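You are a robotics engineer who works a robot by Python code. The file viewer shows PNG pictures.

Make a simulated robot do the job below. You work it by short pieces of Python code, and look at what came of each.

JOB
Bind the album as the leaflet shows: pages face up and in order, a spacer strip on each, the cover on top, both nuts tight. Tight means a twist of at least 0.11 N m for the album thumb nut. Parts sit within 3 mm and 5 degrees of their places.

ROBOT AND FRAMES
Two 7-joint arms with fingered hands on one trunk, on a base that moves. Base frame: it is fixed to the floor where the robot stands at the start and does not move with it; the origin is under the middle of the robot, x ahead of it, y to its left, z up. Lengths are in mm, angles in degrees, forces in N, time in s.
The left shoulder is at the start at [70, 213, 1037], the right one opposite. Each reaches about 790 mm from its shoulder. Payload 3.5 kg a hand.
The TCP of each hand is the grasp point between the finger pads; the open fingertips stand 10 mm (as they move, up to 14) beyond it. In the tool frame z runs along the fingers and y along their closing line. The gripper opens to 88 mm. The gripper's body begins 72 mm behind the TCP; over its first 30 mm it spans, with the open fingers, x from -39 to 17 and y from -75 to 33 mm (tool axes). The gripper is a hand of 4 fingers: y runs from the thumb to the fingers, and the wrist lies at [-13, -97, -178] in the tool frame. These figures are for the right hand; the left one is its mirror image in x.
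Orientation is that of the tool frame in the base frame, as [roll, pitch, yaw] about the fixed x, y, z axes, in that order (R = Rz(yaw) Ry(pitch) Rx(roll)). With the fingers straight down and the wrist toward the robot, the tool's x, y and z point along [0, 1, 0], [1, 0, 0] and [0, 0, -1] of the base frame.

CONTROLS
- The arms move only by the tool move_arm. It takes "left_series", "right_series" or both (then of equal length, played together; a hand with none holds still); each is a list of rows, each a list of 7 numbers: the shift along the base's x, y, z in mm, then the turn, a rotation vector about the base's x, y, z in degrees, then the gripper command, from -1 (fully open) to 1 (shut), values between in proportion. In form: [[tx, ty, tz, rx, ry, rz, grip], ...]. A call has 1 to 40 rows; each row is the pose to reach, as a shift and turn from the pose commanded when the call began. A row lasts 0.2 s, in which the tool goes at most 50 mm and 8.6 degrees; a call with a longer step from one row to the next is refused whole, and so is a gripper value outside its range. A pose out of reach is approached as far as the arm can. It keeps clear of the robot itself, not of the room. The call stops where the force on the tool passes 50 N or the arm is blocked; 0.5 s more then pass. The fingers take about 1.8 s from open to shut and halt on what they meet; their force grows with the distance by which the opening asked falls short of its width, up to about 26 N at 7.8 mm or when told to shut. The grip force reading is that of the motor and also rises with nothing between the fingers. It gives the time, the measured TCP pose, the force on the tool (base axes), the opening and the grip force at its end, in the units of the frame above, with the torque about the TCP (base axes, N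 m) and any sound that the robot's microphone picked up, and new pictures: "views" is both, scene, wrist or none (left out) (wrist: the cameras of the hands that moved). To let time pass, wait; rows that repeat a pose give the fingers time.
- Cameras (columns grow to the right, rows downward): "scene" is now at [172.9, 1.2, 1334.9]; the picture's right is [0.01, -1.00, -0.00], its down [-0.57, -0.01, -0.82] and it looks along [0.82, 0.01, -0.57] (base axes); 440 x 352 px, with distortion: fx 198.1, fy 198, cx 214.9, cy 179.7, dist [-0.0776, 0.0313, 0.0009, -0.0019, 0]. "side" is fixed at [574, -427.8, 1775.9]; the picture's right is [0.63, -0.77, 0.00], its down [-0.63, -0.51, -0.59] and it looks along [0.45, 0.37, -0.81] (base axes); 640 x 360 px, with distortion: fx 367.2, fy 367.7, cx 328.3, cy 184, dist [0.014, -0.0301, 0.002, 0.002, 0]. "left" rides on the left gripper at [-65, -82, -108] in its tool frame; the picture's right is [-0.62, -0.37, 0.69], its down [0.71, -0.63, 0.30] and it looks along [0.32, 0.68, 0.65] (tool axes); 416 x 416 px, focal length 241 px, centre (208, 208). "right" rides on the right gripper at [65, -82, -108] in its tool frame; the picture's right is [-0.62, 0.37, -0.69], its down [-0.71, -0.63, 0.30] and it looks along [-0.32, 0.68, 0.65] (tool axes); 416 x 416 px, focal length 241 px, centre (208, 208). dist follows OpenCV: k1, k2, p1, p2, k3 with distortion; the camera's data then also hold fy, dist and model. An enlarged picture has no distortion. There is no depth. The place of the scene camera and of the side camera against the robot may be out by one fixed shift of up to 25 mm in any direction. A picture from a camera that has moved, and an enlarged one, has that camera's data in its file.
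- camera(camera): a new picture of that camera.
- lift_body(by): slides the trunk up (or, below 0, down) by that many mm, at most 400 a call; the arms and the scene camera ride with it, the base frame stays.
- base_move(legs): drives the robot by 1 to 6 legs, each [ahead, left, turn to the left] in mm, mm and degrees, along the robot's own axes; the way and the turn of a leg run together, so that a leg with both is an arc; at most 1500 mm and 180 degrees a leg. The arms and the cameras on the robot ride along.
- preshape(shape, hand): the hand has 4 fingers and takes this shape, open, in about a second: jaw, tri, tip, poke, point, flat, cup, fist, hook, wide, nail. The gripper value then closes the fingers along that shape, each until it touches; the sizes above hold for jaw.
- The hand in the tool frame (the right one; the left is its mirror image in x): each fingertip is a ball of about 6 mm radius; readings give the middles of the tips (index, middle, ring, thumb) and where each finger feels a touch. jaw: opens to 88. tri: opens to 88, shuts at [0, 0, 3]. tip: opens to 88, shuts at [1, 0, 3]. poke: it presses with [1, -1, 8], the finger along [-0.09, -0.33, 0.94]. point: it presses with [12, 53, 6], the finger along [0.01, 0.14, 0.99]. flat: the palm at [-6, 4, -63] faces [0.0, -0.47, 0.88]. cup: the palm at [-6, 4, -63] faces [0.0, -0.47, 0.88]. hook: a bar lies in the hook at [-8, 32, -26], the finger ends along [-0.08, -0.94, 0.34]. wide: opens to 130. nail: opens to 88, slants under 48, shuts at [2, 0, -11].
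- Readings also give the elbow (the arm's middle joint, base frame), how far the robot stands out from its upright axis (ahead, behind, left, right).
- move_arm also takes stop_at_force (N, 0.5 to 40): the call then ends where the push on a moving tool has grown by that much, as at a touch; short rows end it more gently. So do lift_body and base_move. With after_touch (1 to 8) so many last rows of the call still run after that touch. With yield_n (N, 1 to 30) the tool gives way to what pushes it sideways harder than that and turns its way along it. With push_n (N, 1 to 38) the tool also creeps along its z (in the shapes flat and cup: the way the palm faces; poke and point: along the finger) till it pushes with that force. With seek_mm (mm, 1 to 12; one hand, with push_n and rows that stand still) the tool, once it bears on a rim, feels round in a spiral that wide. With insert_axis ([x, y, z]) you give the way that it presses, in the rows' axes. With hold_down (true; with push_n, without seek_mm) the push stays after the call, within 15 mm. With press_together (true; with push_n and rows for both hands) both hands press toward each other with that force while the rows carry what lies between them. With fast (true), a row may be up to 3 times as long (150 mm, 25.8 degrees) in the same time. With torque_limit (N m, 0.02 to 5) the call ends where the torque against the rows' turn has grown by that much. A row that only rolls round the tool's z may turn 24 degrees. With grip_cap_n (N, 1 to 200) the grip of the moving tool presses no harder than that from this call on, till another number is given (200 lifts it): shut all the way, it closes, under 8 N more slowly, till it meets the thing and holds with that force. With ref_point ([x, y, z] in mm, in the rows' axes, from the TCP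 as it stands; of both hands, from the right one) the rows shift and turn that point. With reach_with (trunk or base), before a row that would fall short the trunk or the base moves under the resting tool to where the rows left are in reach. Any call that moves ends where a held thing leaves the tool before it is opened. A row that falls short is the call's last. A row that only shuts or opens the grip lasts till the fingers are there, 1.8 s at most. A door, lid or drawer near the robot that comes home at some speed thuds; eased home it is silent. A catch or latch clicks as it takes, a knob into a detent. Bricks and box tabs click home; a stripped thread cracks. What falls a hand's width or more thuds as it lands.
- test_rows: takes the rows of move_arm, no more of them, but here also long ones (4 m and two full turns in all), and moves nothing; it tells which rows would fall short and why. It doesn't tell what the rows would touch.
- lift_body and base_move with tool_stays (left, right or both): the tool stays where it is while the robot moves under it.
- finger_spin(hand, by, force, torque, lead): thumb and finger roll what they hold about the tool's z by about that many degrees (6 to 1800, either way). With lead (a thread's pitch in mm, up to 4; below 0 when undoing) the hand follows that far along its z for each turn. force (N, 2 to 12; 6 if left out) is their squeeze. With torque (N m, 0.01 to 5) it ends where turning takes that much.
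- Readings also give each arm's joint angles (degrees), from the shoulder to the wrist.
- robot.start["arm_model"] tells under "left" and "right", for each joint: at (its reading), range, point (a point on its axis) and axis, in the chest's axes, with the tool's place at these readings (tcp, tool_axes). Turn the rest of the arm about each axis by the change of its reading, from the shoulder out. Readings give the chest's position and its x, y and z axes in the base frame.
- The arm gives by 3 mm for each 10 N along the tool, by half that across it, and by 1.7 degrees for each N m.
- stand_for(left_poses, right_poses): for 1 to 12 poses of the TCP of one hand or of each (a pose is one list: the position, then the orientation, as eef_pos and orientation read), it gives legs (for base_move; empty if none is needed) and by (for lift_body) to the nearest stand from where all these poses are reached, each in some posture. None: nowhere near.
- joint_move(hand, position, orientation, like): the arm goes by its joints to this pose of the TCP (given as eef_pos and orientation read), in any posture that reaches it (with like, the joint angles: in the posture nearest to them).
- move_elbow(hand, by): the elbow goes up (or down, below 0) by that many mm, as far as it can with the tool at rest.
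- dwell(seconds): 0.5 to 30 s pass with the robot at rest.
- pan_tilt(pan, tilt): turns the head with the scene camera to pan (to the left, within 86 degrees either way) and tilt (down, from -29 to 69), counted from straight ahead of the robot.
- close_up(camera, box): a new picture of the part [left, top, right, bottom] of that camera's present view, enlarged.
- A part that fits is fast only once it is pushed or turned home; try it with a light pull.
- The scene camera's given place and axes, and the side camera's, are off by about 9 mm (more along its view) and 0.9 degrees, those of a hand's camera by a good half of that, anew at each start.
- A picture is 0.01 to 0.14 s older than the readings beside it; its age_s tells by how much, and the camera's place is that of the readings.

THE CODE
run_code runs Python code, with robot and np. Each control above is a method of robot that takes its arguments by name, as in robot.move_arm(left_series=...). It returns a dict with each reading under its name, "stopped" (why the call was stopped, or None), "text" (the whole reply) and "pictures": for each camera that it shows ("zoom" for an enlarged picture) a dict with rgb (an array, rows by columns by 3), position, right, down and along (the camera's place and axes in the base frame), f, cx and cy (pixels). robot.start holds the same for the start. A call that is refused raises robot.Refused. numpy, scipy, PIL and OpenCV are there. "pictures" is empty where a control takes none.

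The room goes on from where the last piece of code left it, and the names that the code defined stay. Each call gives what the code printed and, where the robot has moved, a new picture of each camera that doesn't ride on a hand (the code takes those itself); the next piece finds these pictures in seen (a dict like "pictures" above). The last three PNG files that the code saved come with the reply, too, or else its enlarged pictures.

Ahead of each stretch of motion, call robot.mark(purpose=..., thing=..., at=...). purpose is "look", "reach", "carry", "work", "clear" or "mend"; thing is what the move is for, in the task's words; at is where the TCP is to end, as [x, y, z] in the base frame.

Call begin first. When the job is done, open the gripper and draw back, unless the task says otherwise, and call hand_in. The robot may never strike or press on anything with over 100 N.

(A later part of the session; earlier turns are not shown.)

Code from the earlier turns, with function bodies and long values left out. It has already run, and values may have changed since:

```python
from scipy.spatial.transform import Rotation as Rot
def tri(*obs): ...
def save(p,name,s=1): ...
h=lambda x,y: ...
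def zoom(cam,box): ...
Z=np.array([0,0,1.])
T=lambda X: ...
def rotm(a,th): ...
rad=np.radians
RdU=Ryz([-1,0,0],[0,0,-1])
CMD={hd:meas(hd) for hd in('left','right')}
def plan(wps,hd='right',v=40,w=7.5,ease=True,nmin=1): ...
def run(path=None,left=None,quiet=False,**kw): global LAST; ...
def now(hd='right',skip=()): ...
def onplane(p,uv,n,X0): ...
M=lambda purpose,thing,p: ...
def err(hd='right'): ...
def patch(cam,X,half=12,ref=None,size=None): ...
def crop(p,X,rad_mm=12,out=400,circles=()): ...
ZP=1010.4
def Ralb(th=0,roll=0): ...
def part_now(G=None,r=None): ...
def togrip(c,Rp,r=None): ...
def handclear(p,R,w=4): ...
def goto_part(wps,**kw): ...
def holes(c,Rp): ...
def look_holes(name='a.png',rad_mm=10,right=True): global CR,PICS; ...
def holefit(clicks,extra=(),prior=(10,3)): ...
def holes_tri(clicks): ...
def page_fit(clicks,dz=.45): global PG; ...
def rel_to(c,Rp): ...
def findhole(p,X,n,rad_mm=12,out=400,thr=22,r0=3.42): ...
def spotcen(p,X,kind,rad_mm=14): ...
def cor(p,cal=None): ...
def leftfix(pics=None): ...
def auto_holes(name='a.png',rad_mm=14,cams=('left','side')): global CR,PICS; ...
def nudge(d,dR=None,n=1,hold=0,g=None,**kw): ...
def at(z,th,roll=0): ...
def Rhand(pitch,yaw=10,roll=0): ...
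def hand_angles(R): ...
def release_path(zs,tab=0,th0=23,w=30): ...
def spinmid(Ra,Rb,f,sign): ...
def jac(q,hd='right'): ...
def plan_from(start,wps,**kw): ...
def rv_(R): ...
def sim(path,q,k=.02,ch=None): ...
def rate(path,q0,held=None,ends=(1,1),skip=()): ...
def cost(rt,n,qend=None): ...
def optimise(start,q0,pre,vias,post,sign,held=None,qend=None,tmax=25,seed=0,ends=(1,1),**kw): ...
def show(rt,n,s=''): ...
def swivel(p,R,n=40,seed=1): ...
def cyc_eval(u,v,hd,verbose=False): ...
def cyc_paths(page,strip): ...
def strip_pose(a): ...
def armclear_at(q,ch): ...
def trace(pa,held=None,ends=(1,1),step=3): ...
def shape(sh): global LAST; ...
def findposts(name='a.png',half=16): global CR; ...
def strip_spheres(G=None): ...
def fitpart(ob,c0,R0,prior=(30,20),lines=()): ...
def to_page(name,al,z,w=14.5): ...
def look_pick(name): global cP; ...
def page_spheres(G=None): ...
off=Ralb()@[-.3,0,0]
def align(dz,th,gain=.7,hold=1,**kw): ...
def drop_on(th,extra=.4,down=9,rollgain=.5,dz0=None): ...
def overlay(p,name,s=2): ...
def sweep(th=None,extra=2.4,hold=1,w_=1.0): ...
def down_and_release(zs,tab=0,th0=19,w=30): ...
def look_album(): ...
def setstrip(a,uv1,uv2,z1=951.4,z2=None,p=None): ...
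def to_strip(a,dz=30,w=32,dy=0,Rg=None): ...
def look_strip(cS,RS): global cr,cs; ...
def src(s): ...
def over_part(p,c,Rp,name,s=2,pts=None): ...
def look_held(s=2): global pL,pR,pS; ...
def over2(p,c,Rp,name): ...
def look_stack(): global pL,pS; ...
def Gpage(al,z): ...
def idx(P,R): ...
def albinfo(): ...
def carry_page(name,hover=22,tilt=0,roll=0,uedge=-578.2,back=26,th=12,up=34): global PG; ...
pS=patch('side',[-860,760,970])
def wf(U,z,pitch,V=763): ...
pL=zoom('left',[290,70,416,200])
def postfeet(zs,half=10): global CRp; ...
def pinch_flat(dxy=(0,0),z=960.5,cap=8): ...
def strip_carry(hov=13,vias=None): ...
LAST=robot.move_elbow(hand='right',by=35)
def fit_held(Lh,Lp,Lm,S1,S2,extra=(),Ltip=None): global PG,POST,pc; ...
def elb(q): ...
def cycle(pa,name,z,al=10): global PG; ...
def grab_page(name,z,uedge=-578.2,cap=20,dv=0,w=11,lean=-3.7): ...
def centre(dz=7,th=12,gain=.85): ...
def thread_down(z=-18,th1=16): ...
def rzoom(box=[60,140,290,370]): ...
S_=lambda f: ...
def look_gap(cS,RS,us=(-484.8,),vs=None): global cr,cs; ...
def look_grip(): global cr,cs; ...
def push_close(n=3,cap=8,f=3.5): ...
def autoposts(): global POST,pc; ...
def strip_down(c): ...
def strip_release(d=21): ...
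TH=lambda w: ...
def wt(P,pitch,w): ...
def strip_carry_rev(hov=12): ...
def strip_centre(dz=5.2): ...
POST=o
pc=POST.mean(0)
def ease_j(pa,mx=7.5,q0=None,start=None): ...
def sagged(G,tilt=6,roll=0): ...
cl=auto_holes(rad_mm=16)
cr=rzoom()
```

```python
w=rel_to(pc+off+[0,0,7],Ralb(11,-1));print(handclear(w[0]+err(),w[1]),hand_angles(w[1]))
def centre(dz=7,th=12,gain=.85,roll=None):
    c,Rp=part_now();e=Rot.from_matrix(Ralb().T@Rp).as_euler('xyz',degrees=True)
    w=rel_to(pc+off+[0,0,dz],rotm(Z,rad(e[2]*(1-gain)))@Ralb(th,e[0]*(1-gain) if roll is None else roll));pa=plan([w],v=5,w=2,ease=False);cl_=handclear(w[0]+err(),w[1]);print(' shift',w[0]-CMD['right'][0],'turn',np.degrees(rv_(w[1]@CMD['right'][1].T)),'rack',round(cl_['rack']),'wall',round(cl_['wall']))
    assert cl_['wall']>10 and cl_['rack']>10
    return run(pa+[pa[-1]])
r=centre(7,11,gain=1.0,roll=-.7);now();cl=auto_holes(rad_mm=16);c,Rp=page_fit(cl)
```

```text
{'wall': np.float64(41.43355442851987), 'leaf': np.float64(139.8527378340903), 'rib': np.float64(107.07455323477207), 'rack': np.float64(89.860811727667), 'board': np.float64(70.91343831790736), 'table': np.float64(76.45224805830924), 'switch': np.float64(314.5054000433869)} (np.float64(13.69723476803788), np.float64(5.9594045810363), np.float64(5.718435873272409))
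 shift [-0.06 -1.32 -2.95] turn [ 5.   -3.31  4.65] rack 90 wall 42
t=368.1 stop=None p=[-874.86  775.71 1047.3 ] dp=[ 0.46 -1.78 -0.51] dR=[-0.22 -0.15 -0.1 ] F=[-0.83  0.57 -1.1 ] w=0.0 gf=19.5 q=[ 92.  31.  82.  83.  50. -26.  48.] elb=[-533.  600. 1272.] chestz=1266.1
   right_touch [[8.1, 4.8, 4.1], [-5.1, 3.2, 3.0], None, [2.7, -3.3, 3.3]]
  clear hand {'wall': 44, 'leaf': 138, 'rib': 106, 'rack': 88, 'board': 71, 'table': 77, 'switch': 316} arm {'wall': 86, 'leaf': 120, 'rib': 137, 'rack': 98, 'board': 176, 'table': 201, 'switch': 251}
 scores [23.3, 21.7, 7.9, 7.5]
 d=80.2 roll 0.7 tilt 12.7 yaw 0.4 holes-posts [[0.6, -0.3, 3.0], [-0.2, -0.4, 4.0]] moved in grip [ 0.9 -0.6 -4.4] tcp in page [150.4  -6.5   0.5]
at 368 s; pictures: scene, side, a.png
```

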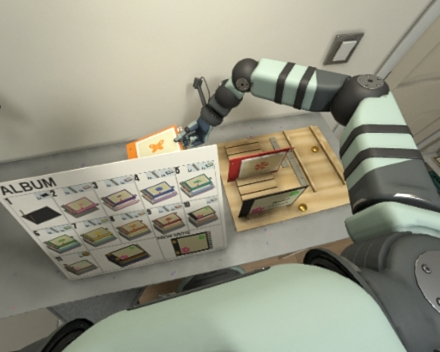

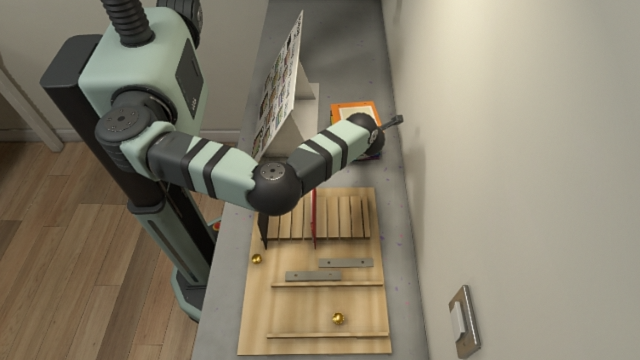

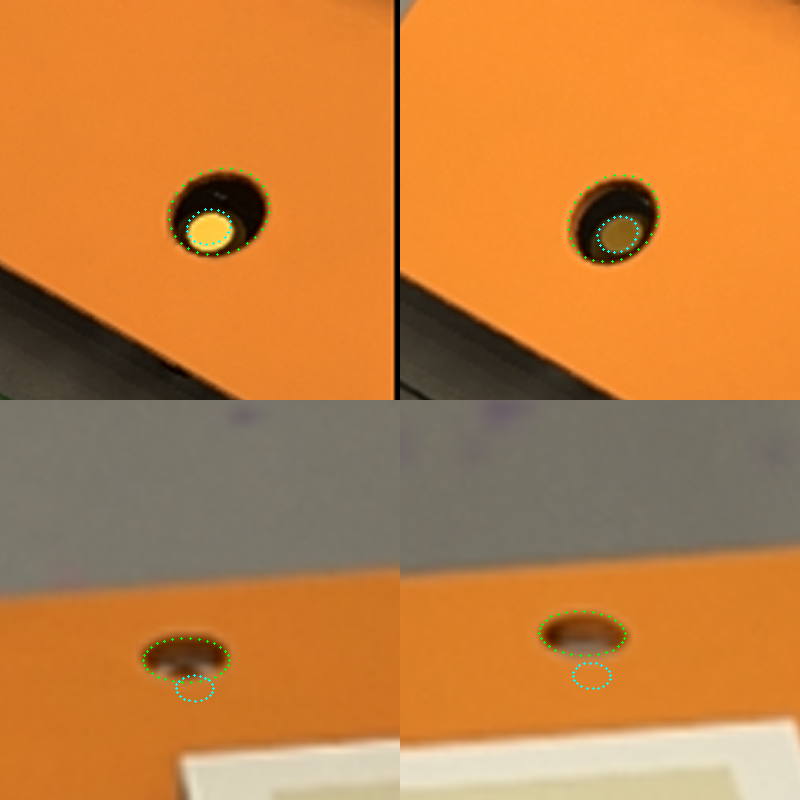

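```python
def straight(ds,d=(0,0)):
    p0,R0=CMD['right'];r=run([(p0+[d[0],d[1],-x],R0,1.) for x in ds]);now();look_stack();return r
r=straight((1.5,4,7.5,12,17),(-.2,.2))
```

```text
t=369.6 stop=None p=[-872.54  778.46 1029.3 ] dp=[ 2.98  0.77 -1.51] dR=[-0.26  0.05 -0.08] F=[ 0.82 -0.43 -0.3 ] w=0.0 gf=20.1 q=[ 90.  31.  81.  82.  49. -26.  47.] elb=[-534.  602. 1264.] chestz=1266.1
   right_touch [[9.3, 3.7, 4.1], [-5.1, 3.6, 2.7], None, [2.6, -2.8, 3.5]]
  clear hand {'wall': 43, 'leaf': 143, 'rib': 102, 'rack': 83, 'board': 57, 'table': 60, 'switch': 314} arm {'wall': 85, 'leaf': 121, 'rib': 133, 'rack': 85, 'board': 159, 'table': 184, 'switch': 250}
at 370 s; pictures: scene, side, a.png, b.png
```

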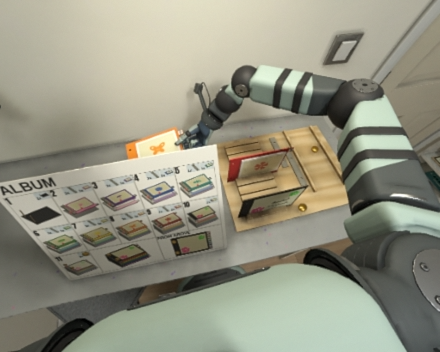

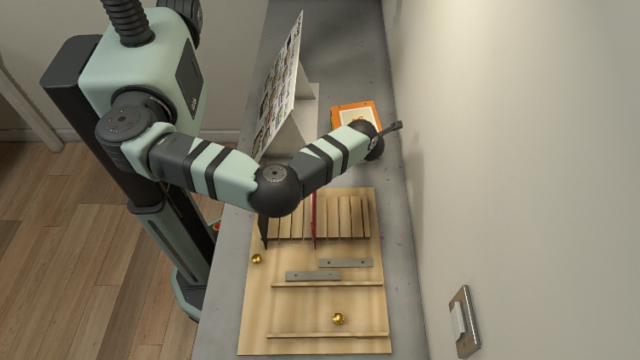

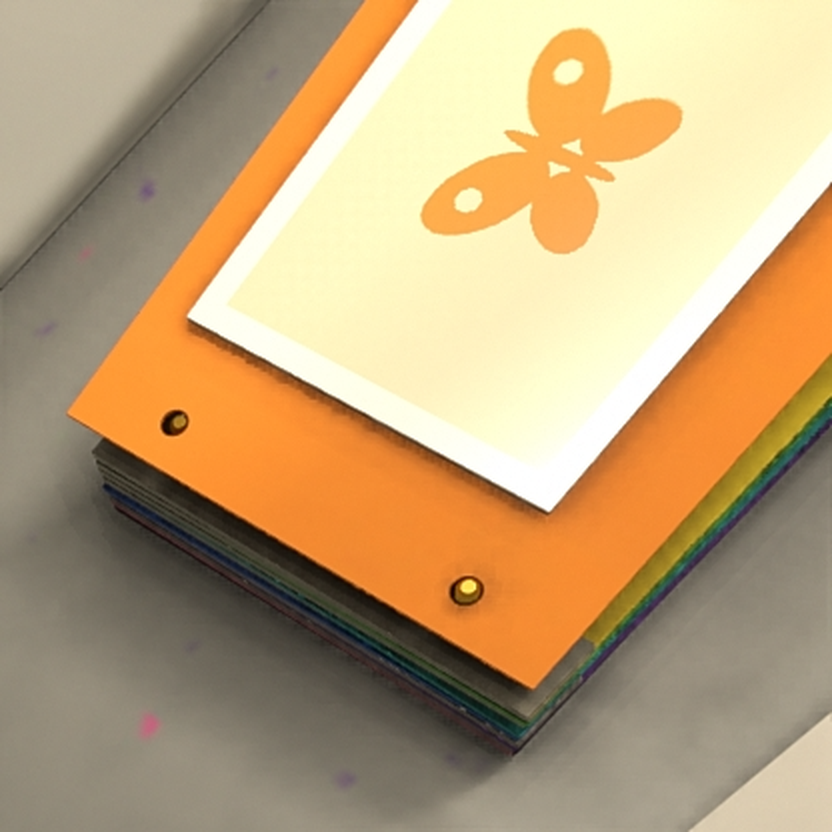

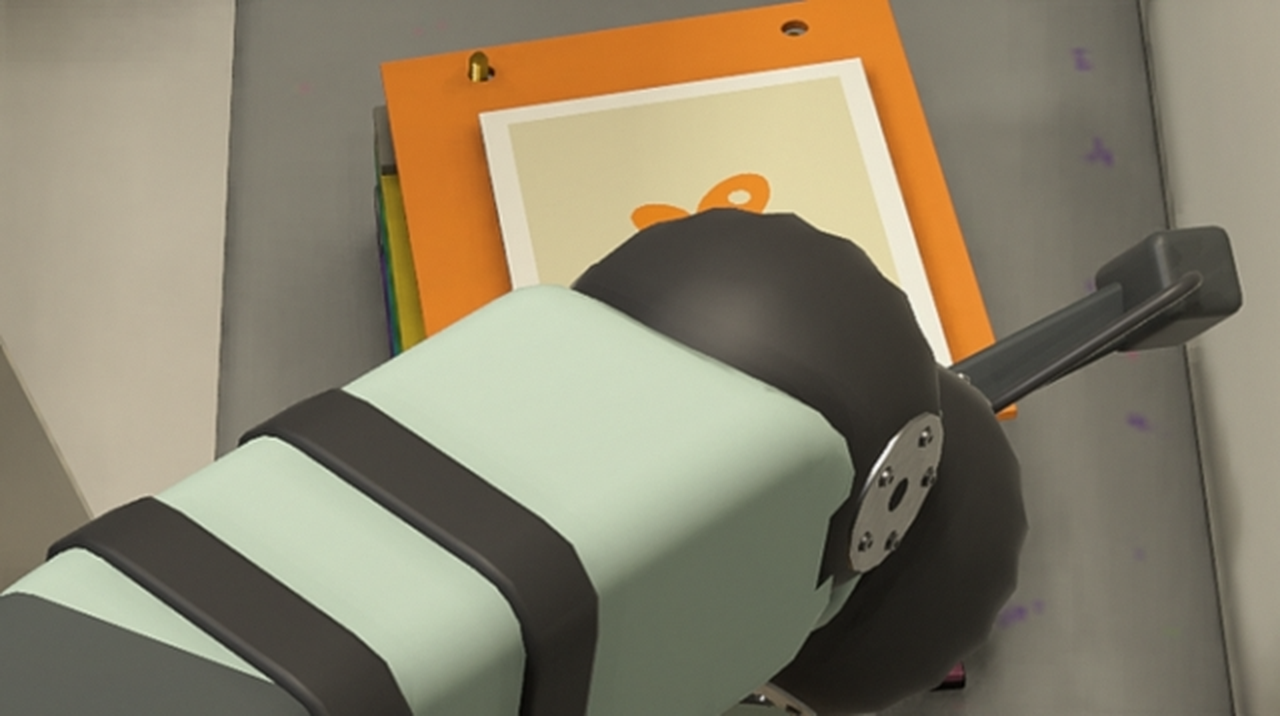

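```python
PG=togrip(pc+[-.5,0,-1],Ralb(7.5,5));cl=auto_holes(rad_mm=10);print(cl);c,Rp=page_fit(cl)
```

```text
scores [16.8, 22.4, 2.6, 8.2]
[(23.0, 374.0), (192.0, 219.0), (197.0, 212.0), (190.0, 194.0)]
 d=79.2 roll 11.4 tilt 7.9 yaw -7.0 holes-posts [[-9.2, 1.9, -13.8], [-1.7, -0.4, 1.7]] moved in grip [-4.9  0.8 -5. ] tcp in page [156.1  14.8   0.5]
at 370 s; pictures: a.png
```

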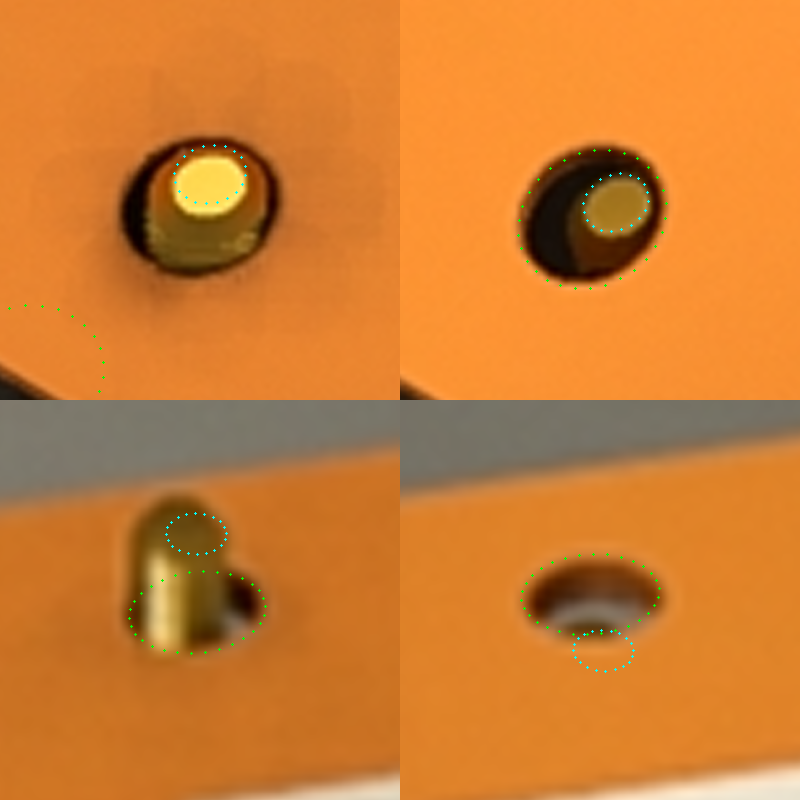

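```python
p0,R0=CMD['right']
def about(P,deg,dz=0,d=(0,0)):
    Rz=rotm(Z,rad(deg));return (P+Rz@(p0-P)+[d[0],d[1],dz],Rz@R0,1.)
r=run([about(POST[0],-.6,-.3),about(POST[0],-1.2,-1,(.3,0)),about(POST[0],-1.3,-2.5,(.3,0))]);now();look_stack()
```

```text
t=370.7 stop=None p=[-873.31  773.36 1027.2 ] dp=[ 0.85 -1.08 -1.11] dR=[-0.22 -0.14  0.2 ] F=[-0.01  0.14 -0.4 ] w=0.0 gf=20.0 q=[ 89.  32.  81.  84.  48. -24.  49.] elb=[-530.  600. 1259.] chestz=1266.1
   right_touch [[8.5, 4.0, 4.5], [-10.8, 3.4, 2.9], None, [0.2, -2.8, 3.1]]
  clear hand {'wall': 48, 'leaf': 137, 'rib': 98, 'rack': 77, 'board': 54, 'table': 57, 'switch': 316} arm {'wall': 92, 'leaf': 119, 'rib': 128, 'rack': 81, 'board': 156, 'table': 181, 'switch': 251}
at 371 s; pictures: scene, side, a.png, b.png
```

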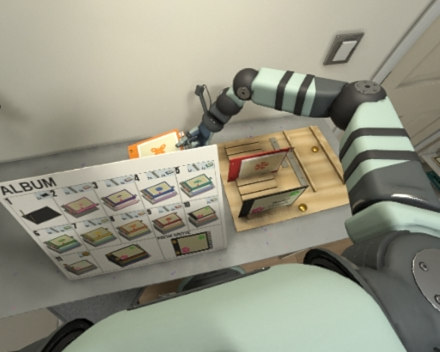

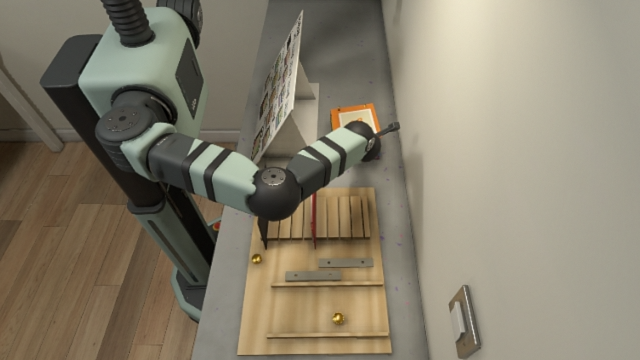

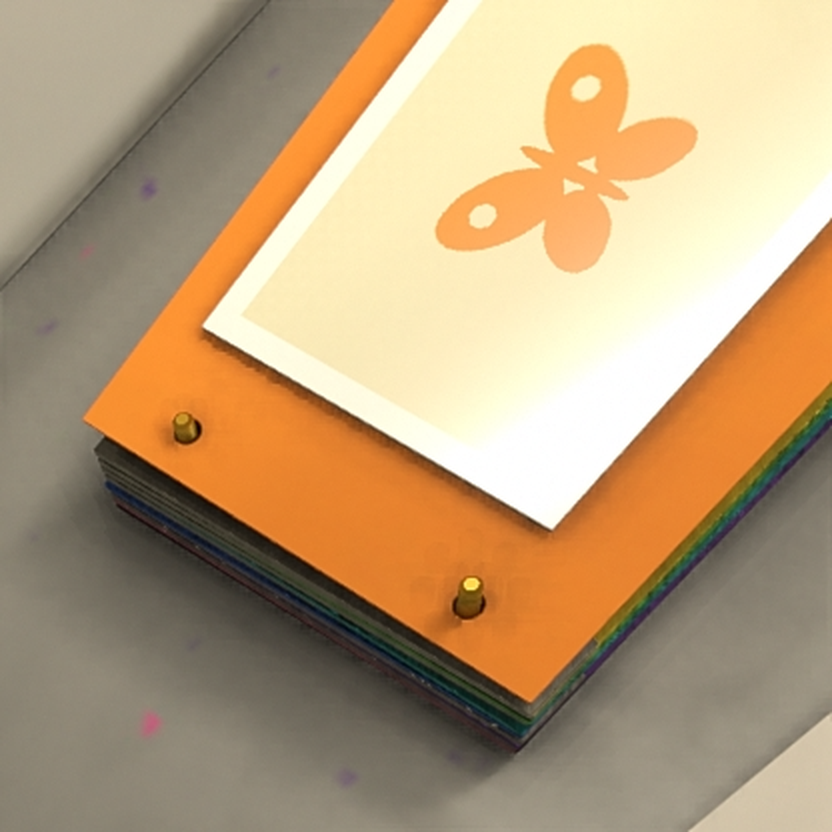

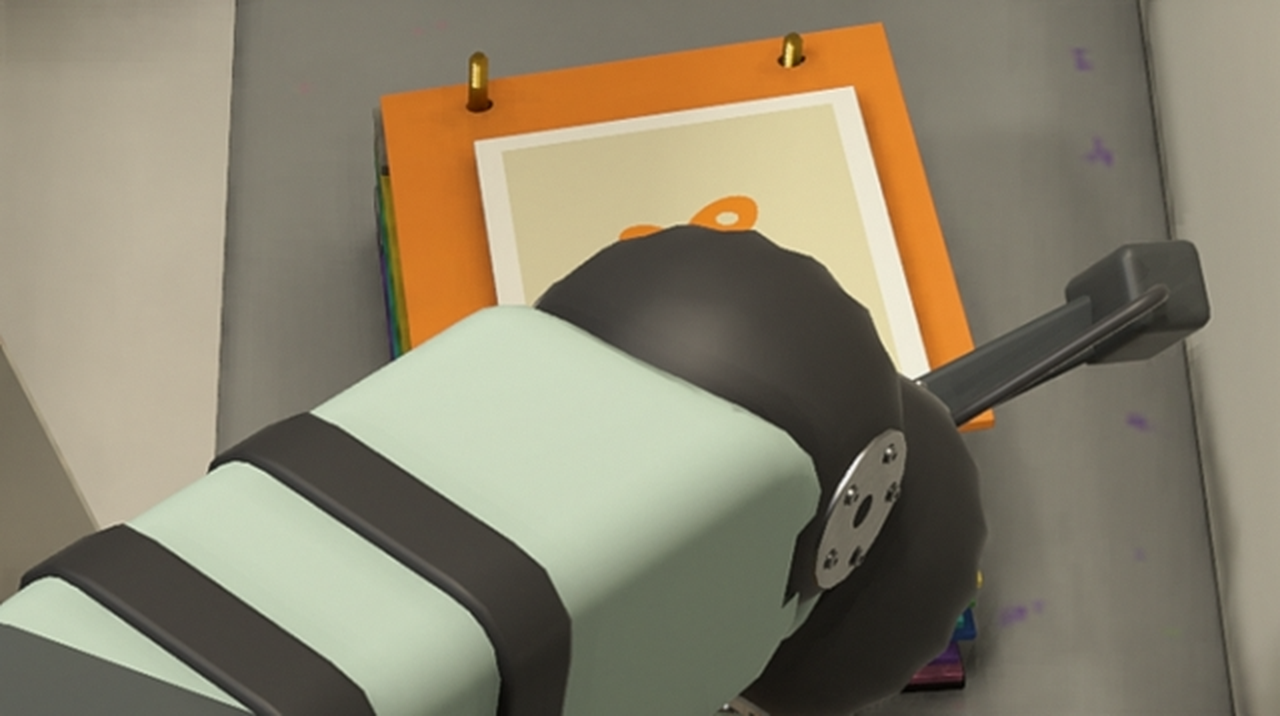

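```python
PG=togrip(pc+[0,0,-12],Ralb(10.8,5.5));print(-PG[1].T@PG[0]);p1,p2=down_and_release(978.3,tab=0,th0=12.5)
```

```text
[150.95  -8.21   1.32]
hand 14.971284266335308 4.9443263639310615 0.3325173964534698
F0 [149.3   -7.81 997.08]
 16 rows; margin 16.0 err 0 step 3 {'wall': 35, 'leaf': 79, 'rib': 96, 'rack': 80, 'board': 53, 'table': 46, 'switch': 251} end q [107.  13.  69.  77.  68. -25.  59.]
  test: every row is in reach
[80, 82, 83, 84, 84, 85, 88, 91, 95, 96, 93, 90, 91, 92, 92, 93]
at 371 s; pictures: scene, side
```

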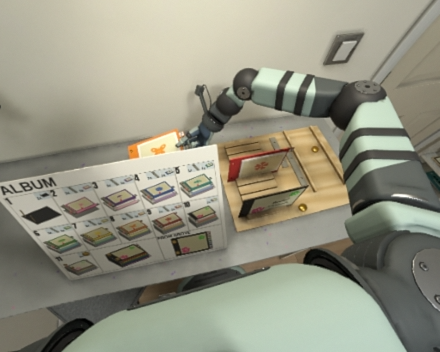

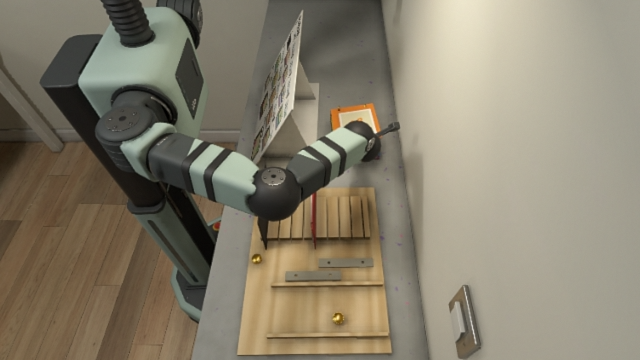

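```python
r=run(p1[:-1]);look_stack()
```

```text
t=372.0 stop=None p=[-873.52  774.97 1018.1 ] dp=[ 2.04  0.51 -1.15] dR=[-0.39 -0.2   0.06] F=[ 0.85 -0.85 -1.2 ] w=0.0 gf=20.3 q=[ 90.  29.  80.  80.  52. -28.  51.] elb=[-546.  605. 1260.] chestz=1266.1
   right_touch [[9.8, 3.7, 4.3], [-7.9, 4.5, 2.7], None, [1.3, -2.7, 3.2]]
at 372 s; pictures: scene, side, a.png, b.png
```

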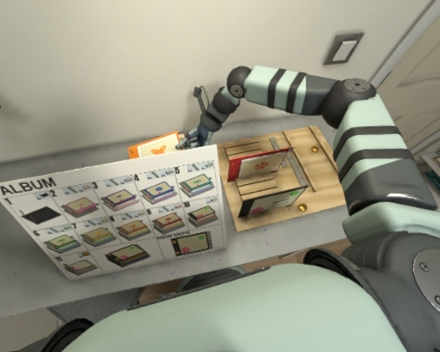

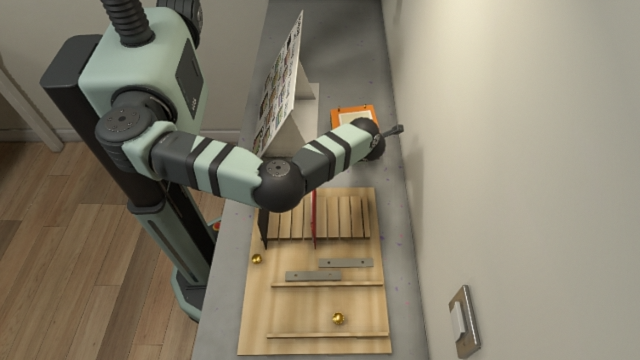

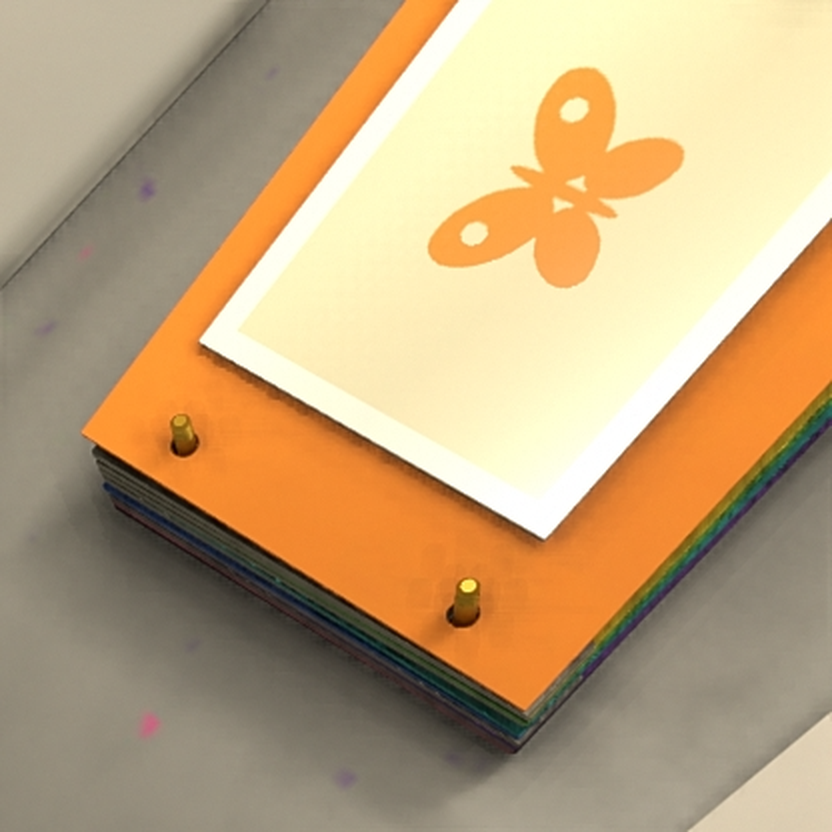

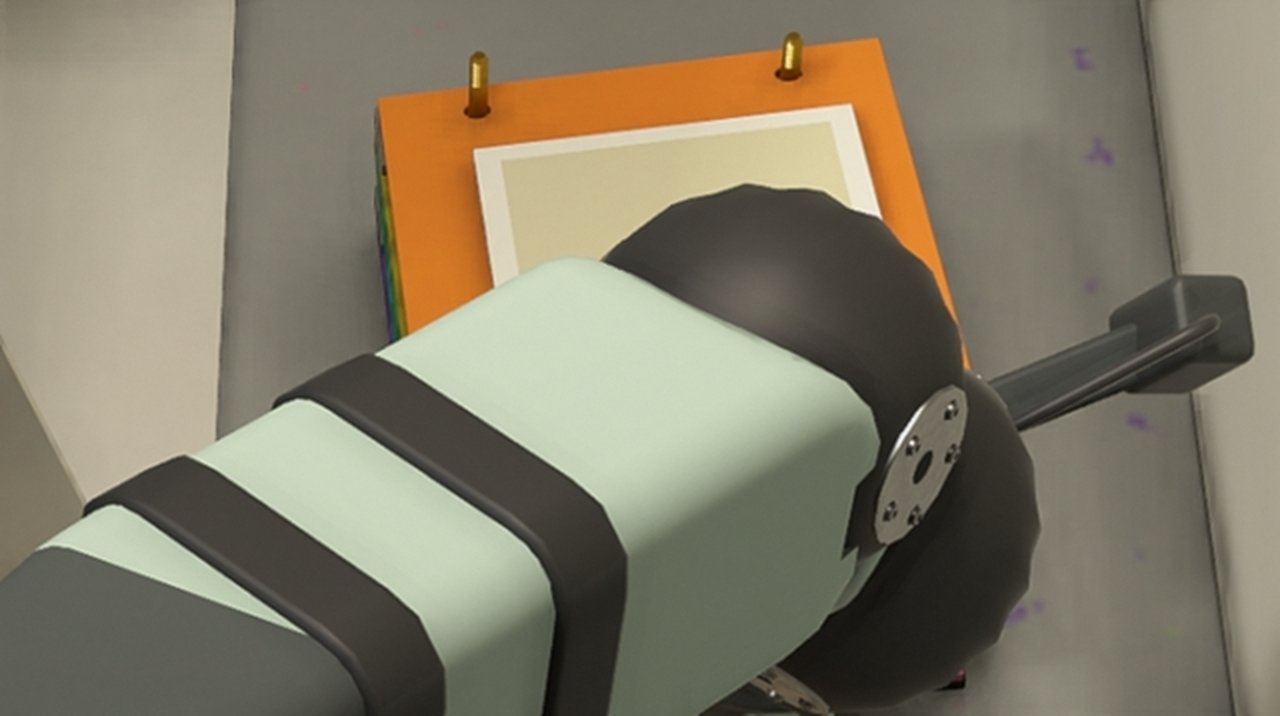

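```python
r=run(p1[-1:]);M('clear','orange page 2',p2[-1][0]);r=run(p2);now();look_stack()
```

```text
t=373.6 stop=None p=[-874.29  774.83 1017.3 ] dp=[ 1.27  0.37 -1.95] dR=[-0.28 -0.28 -0.04] F=[-0.05 -0.22  1.3 ] w=31.0 gf=0.0 q=[ 90.  29.  80.  80.  51. -28.  51.] elb=[-542.  605. 1260.] chestz=1266.1
   left_mean force [0.12, 0.02, -0.04]
   right_mean force [-0.44, -0.33, -0.07]
   right_touch [None, [-6.4, 38.4, -1.9], None, None]
t=376.7 stop=None p=[-861.46  773.29 1039.9 ] dp=[-0.73 -1.64 -1.7 ] dR=[-0.33  0.15 -0.25] F=[-0.24  0.33  0.2 ] w=30.7 gf=0.1 q=[107.  14.  69.  78.  68. -25.  60.] elb=[-617.  613. 1340.] chestz=1266.6
  clear hand {'wall': 50, 'leaf': 115, 'rib': 102, 'rack': 91, 'board': 84, 'table': 80, 'switch': 390} arm {'wall': 98, 'leaf': 86, 'rib': 133, 'rack': 151, 'board': 232, 'table': 254, 'switch': 309}
at 377 s; pictures: scene, side, a.png, b.png
```

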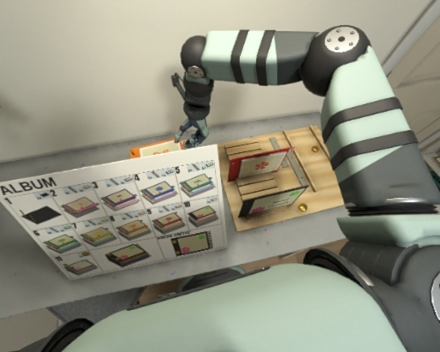

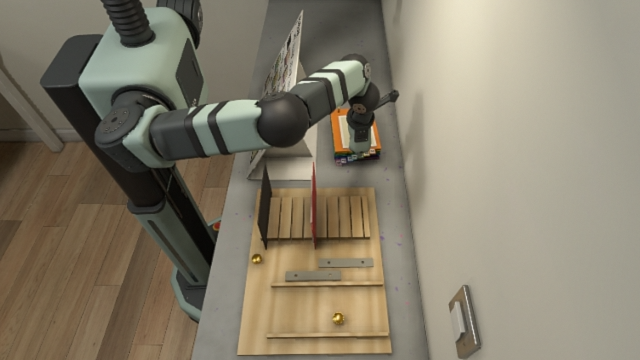

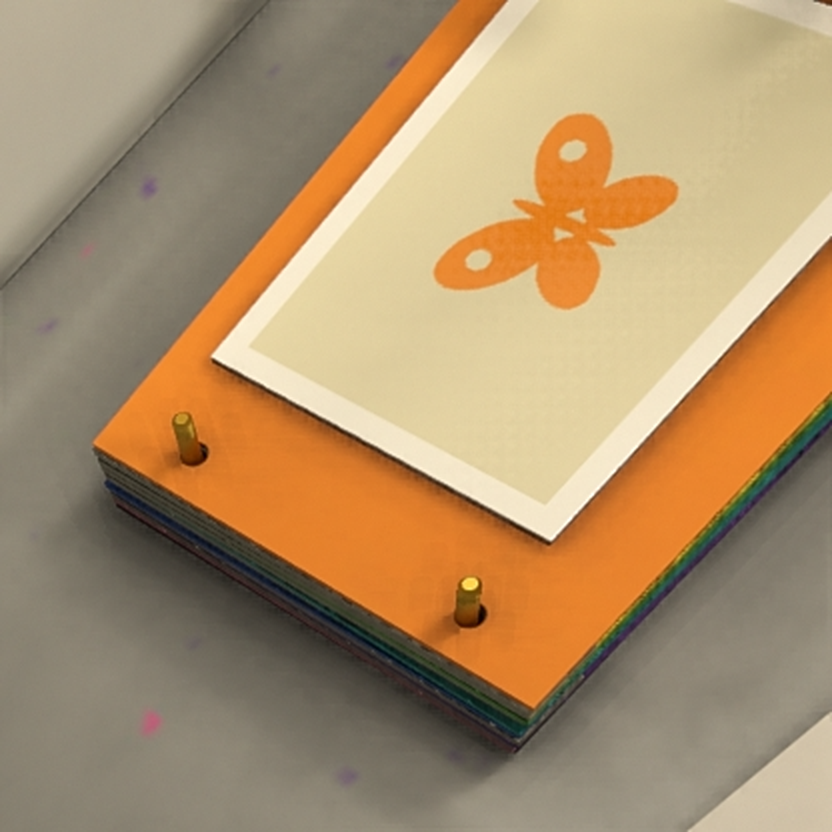

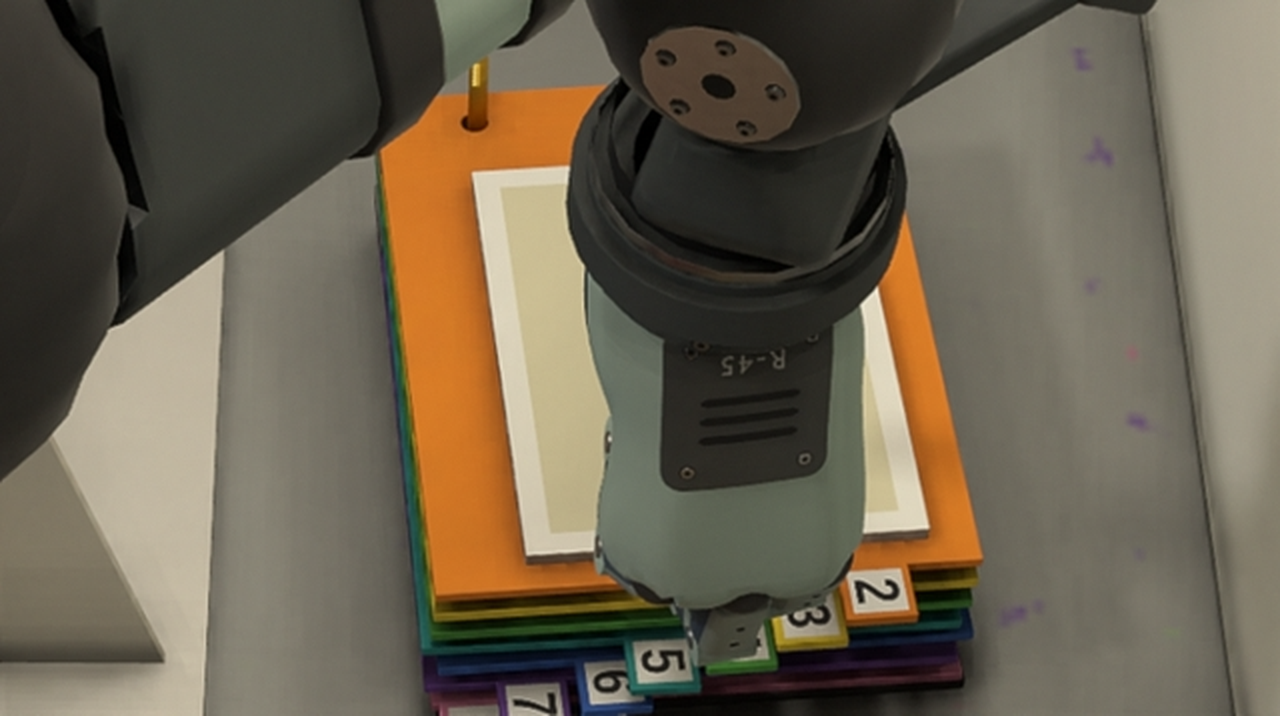

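```python
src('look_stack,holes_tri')
autoposts();albinfo()
```

```text
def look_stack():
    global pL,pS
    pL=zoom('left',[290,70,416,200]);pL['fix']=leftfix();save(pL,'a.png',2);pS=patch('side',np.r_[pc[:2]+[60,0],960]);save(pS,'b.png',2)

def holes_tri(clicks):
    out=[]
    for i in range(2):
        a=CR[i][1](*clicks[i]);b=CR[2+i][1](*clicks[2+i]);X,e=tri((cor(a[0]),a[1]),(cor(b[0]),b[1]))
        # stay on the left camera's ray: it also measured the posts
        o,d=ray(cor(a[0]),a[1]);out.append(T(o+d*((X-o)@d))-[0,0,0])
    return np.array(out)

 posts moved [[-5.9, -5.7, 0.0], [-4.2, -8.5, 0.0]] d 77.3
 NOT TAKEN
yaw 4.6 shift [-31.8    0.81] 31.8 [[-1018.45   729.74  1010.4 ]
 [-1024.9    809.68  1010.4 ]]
at 377 s; pictures: posts.png
```

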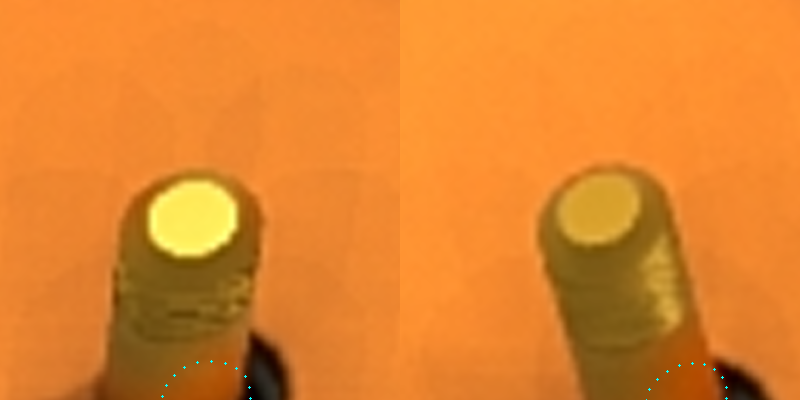

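```python
def clickposts(uvs):
    global POST,pc
    p=patch('left',POST.mean(0));p['fix']=leftfix();o=[]
    for X,uv in zip(POST,uvs):
        im,back=crop(p,X,8,400);o.append(onplane(*back(*uv),Z,[0,0,ZP]))
    o=np.array(o);print(o-POST,np.linalg.norm(o[1]-o[0]));POST=o;pc=POST.mean(0);albinfo()
clickposts([(192.5,217.5),(198,208)])
def tri2(pa_,ua,pb_,ub):
    X,e=tri((cor(pa_),h(*ua)),(cor(pb_),h(*ub)));return T(X).round(1),np.round(e,1)
print(tri2(pL,(552,540),pS,(472,171)),tri2(pL,(471,613),pS,(474,122)))
cr=zoom('right',[0,60,300,360]);save(cr,'a.png',2)
pF=zoom('left',[310,0,416,106]);pF['fix']=leftfix();save(pF,'b.png',2)
```

```text
[[-0.69 -0.29  0.  ]
 [-0.28 -0.17  0.  ]] 80.28518478105873
yaw 4.3 shift [-32.26   0.2 ] 32.3 [[-1019.14   729.45  1010.4 ]
 [-1025.19   809.51  1010.4 ]]
(array([-996.5,  727.1,  992.6]), array([0.1, 0.1])) (array([-1018.7,   728.4,   988.5]), array([0.2, 0.2]))
at 377 s; pictures: a.png, b.png
```

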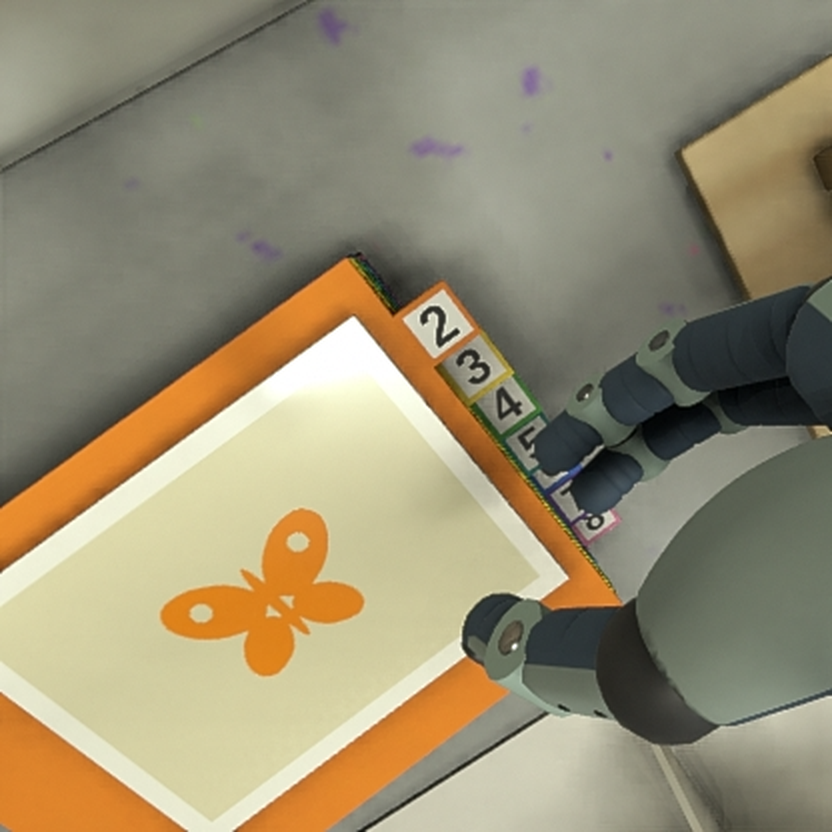

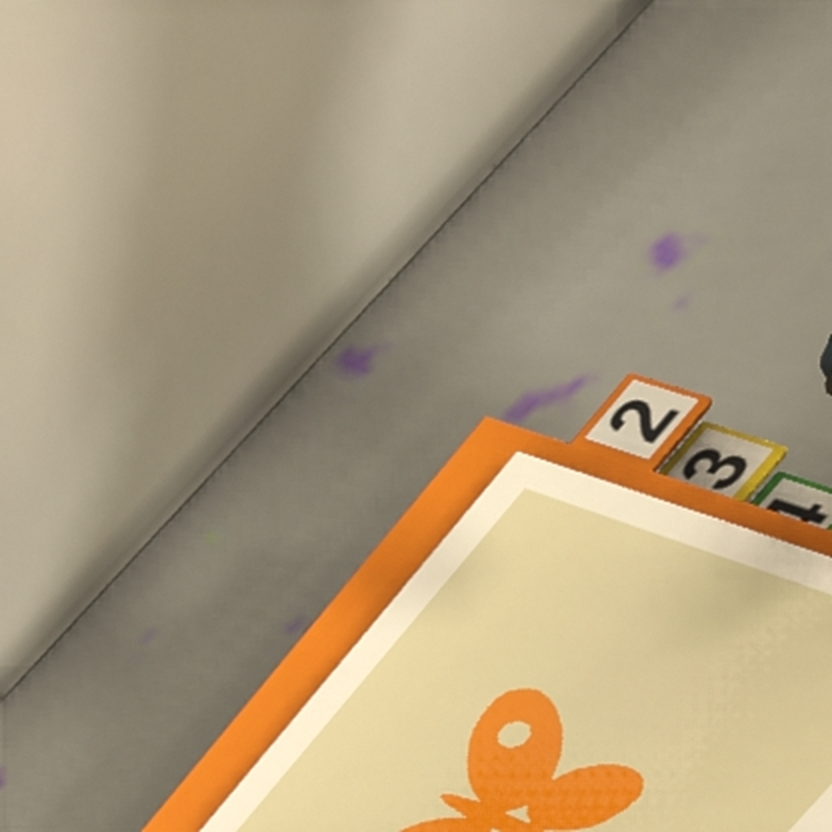

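```python
print(tri2(pF,(485,418),pS,(982,558)),tri2(pF,(519,452),pS,(929,529)))
p=patch('left',[-1032,720,965]);save(p,'a.png',2)
p2_=patch('side',[-880,740,965]);save(p2_,'b.png',2)
```

```text
(array([-868.8,  844.5,  987.6]), array([0.1, 0.1])) (array([-874.5,  831.9,  991.7]), array([0.1, 0.1]))
at 377 s; pictures: a.png, b.png
```

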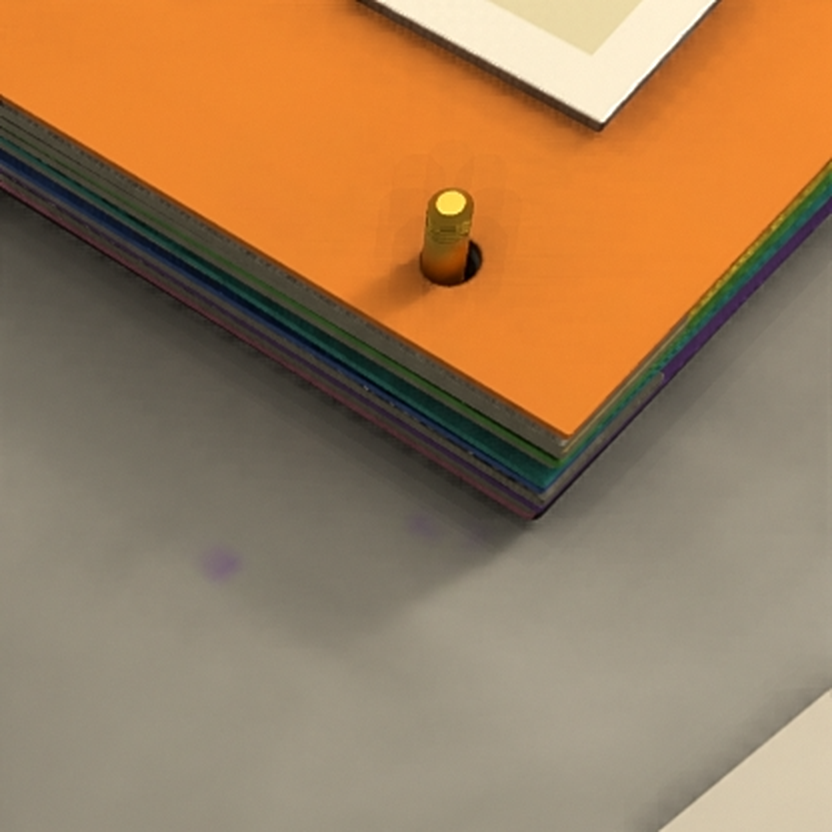

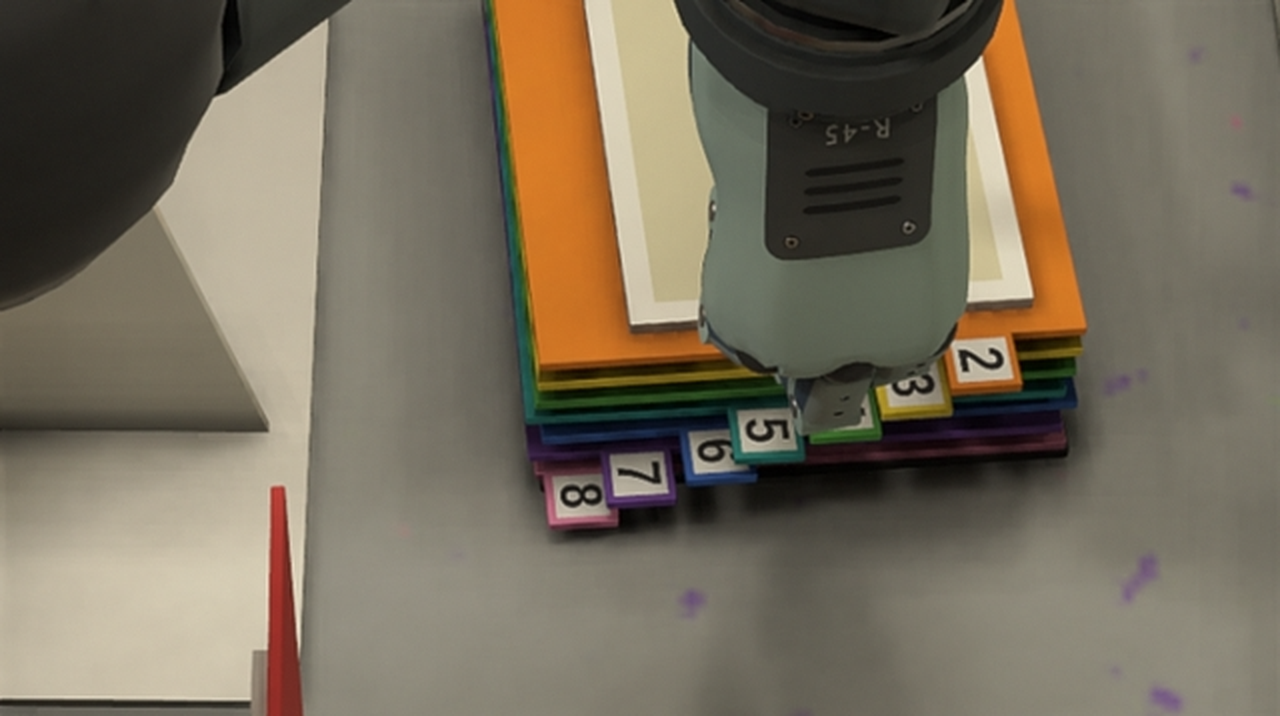

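```python
cB=zoom('side',[225,250,405,358]);save(cB,'a.png',2)
cS,RS=strip_pose('B');Rg=RS@RdU@rotm([0,1,0],rad(-1));print((Rg@[10,0,0]).round(2))
pa,cS,RS,Rg=to_strip('B',dz=26,w=32,dy=3,Rg=Rg);pb=ease_j(pa);trace(pb)
```

```text
[  0.01 -10.    -0.17]
 25 rows; margin 12.0 err 0 step 11 {'wall': 53, 'leaf': 114, 'rib': 122, 'rack': 53, 'board': 20, 'table': 45, 'switch': 88} end q [ 120.   52.   22.   83.   17.  -51. -130.]
  test: every row is in reach
 steps [3, 5, 6, 6, 7, 8, 9, 9, 9, 10, 10, 10, 10, 10, 11, 11, 11, 10, 9, 7, 6, 6, 6, 5, 3]
 30 rows; margin 12.0 err 0 step 7 {'wall': 53, 'leaf': 114, 'rib': 122, 'rack': 53, 'board': 19, 'table': 44, 'switch': 88} end q [ 120.   51.   21.   83.   16.  -51. -129.]
    [-863.  775. 1069.] [110.  13.  69.  77.  70. -27.  58.]
    [-844.  769. 1122.] [119.  17.  68.  83.  69. -29.  43.]
    [-789.  762. 1126.] [123.  28.  63.  93.  63. -26.  21.]
    [-746.  765. 1126.] [125.  35.  58.  95.  57. -25.  -1.]
    [-704.  768. 1125.] [128.  41.  53.  95.  52. -27. -22.]
    [-661.  770. 1125.] [130.  46.  48.  93.  48. -32. -44.]
    [-611.  769. 1122.] [132.  50.  41.  88.  44. -39. -66.]
    [-556.  767. 1115.] [134.  51.  33.  82.  41. -49. -88.]
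    [-521.  763. 1100.] [ 134.   50.   25.   77.   33.  -59. -109.]
    [-541.  737. 1019.] [ 127.   52.   20.   85.   21.  -53. -126.]
  test: every row is in reach
at 377 s; pictures: scene, side, a.png
```

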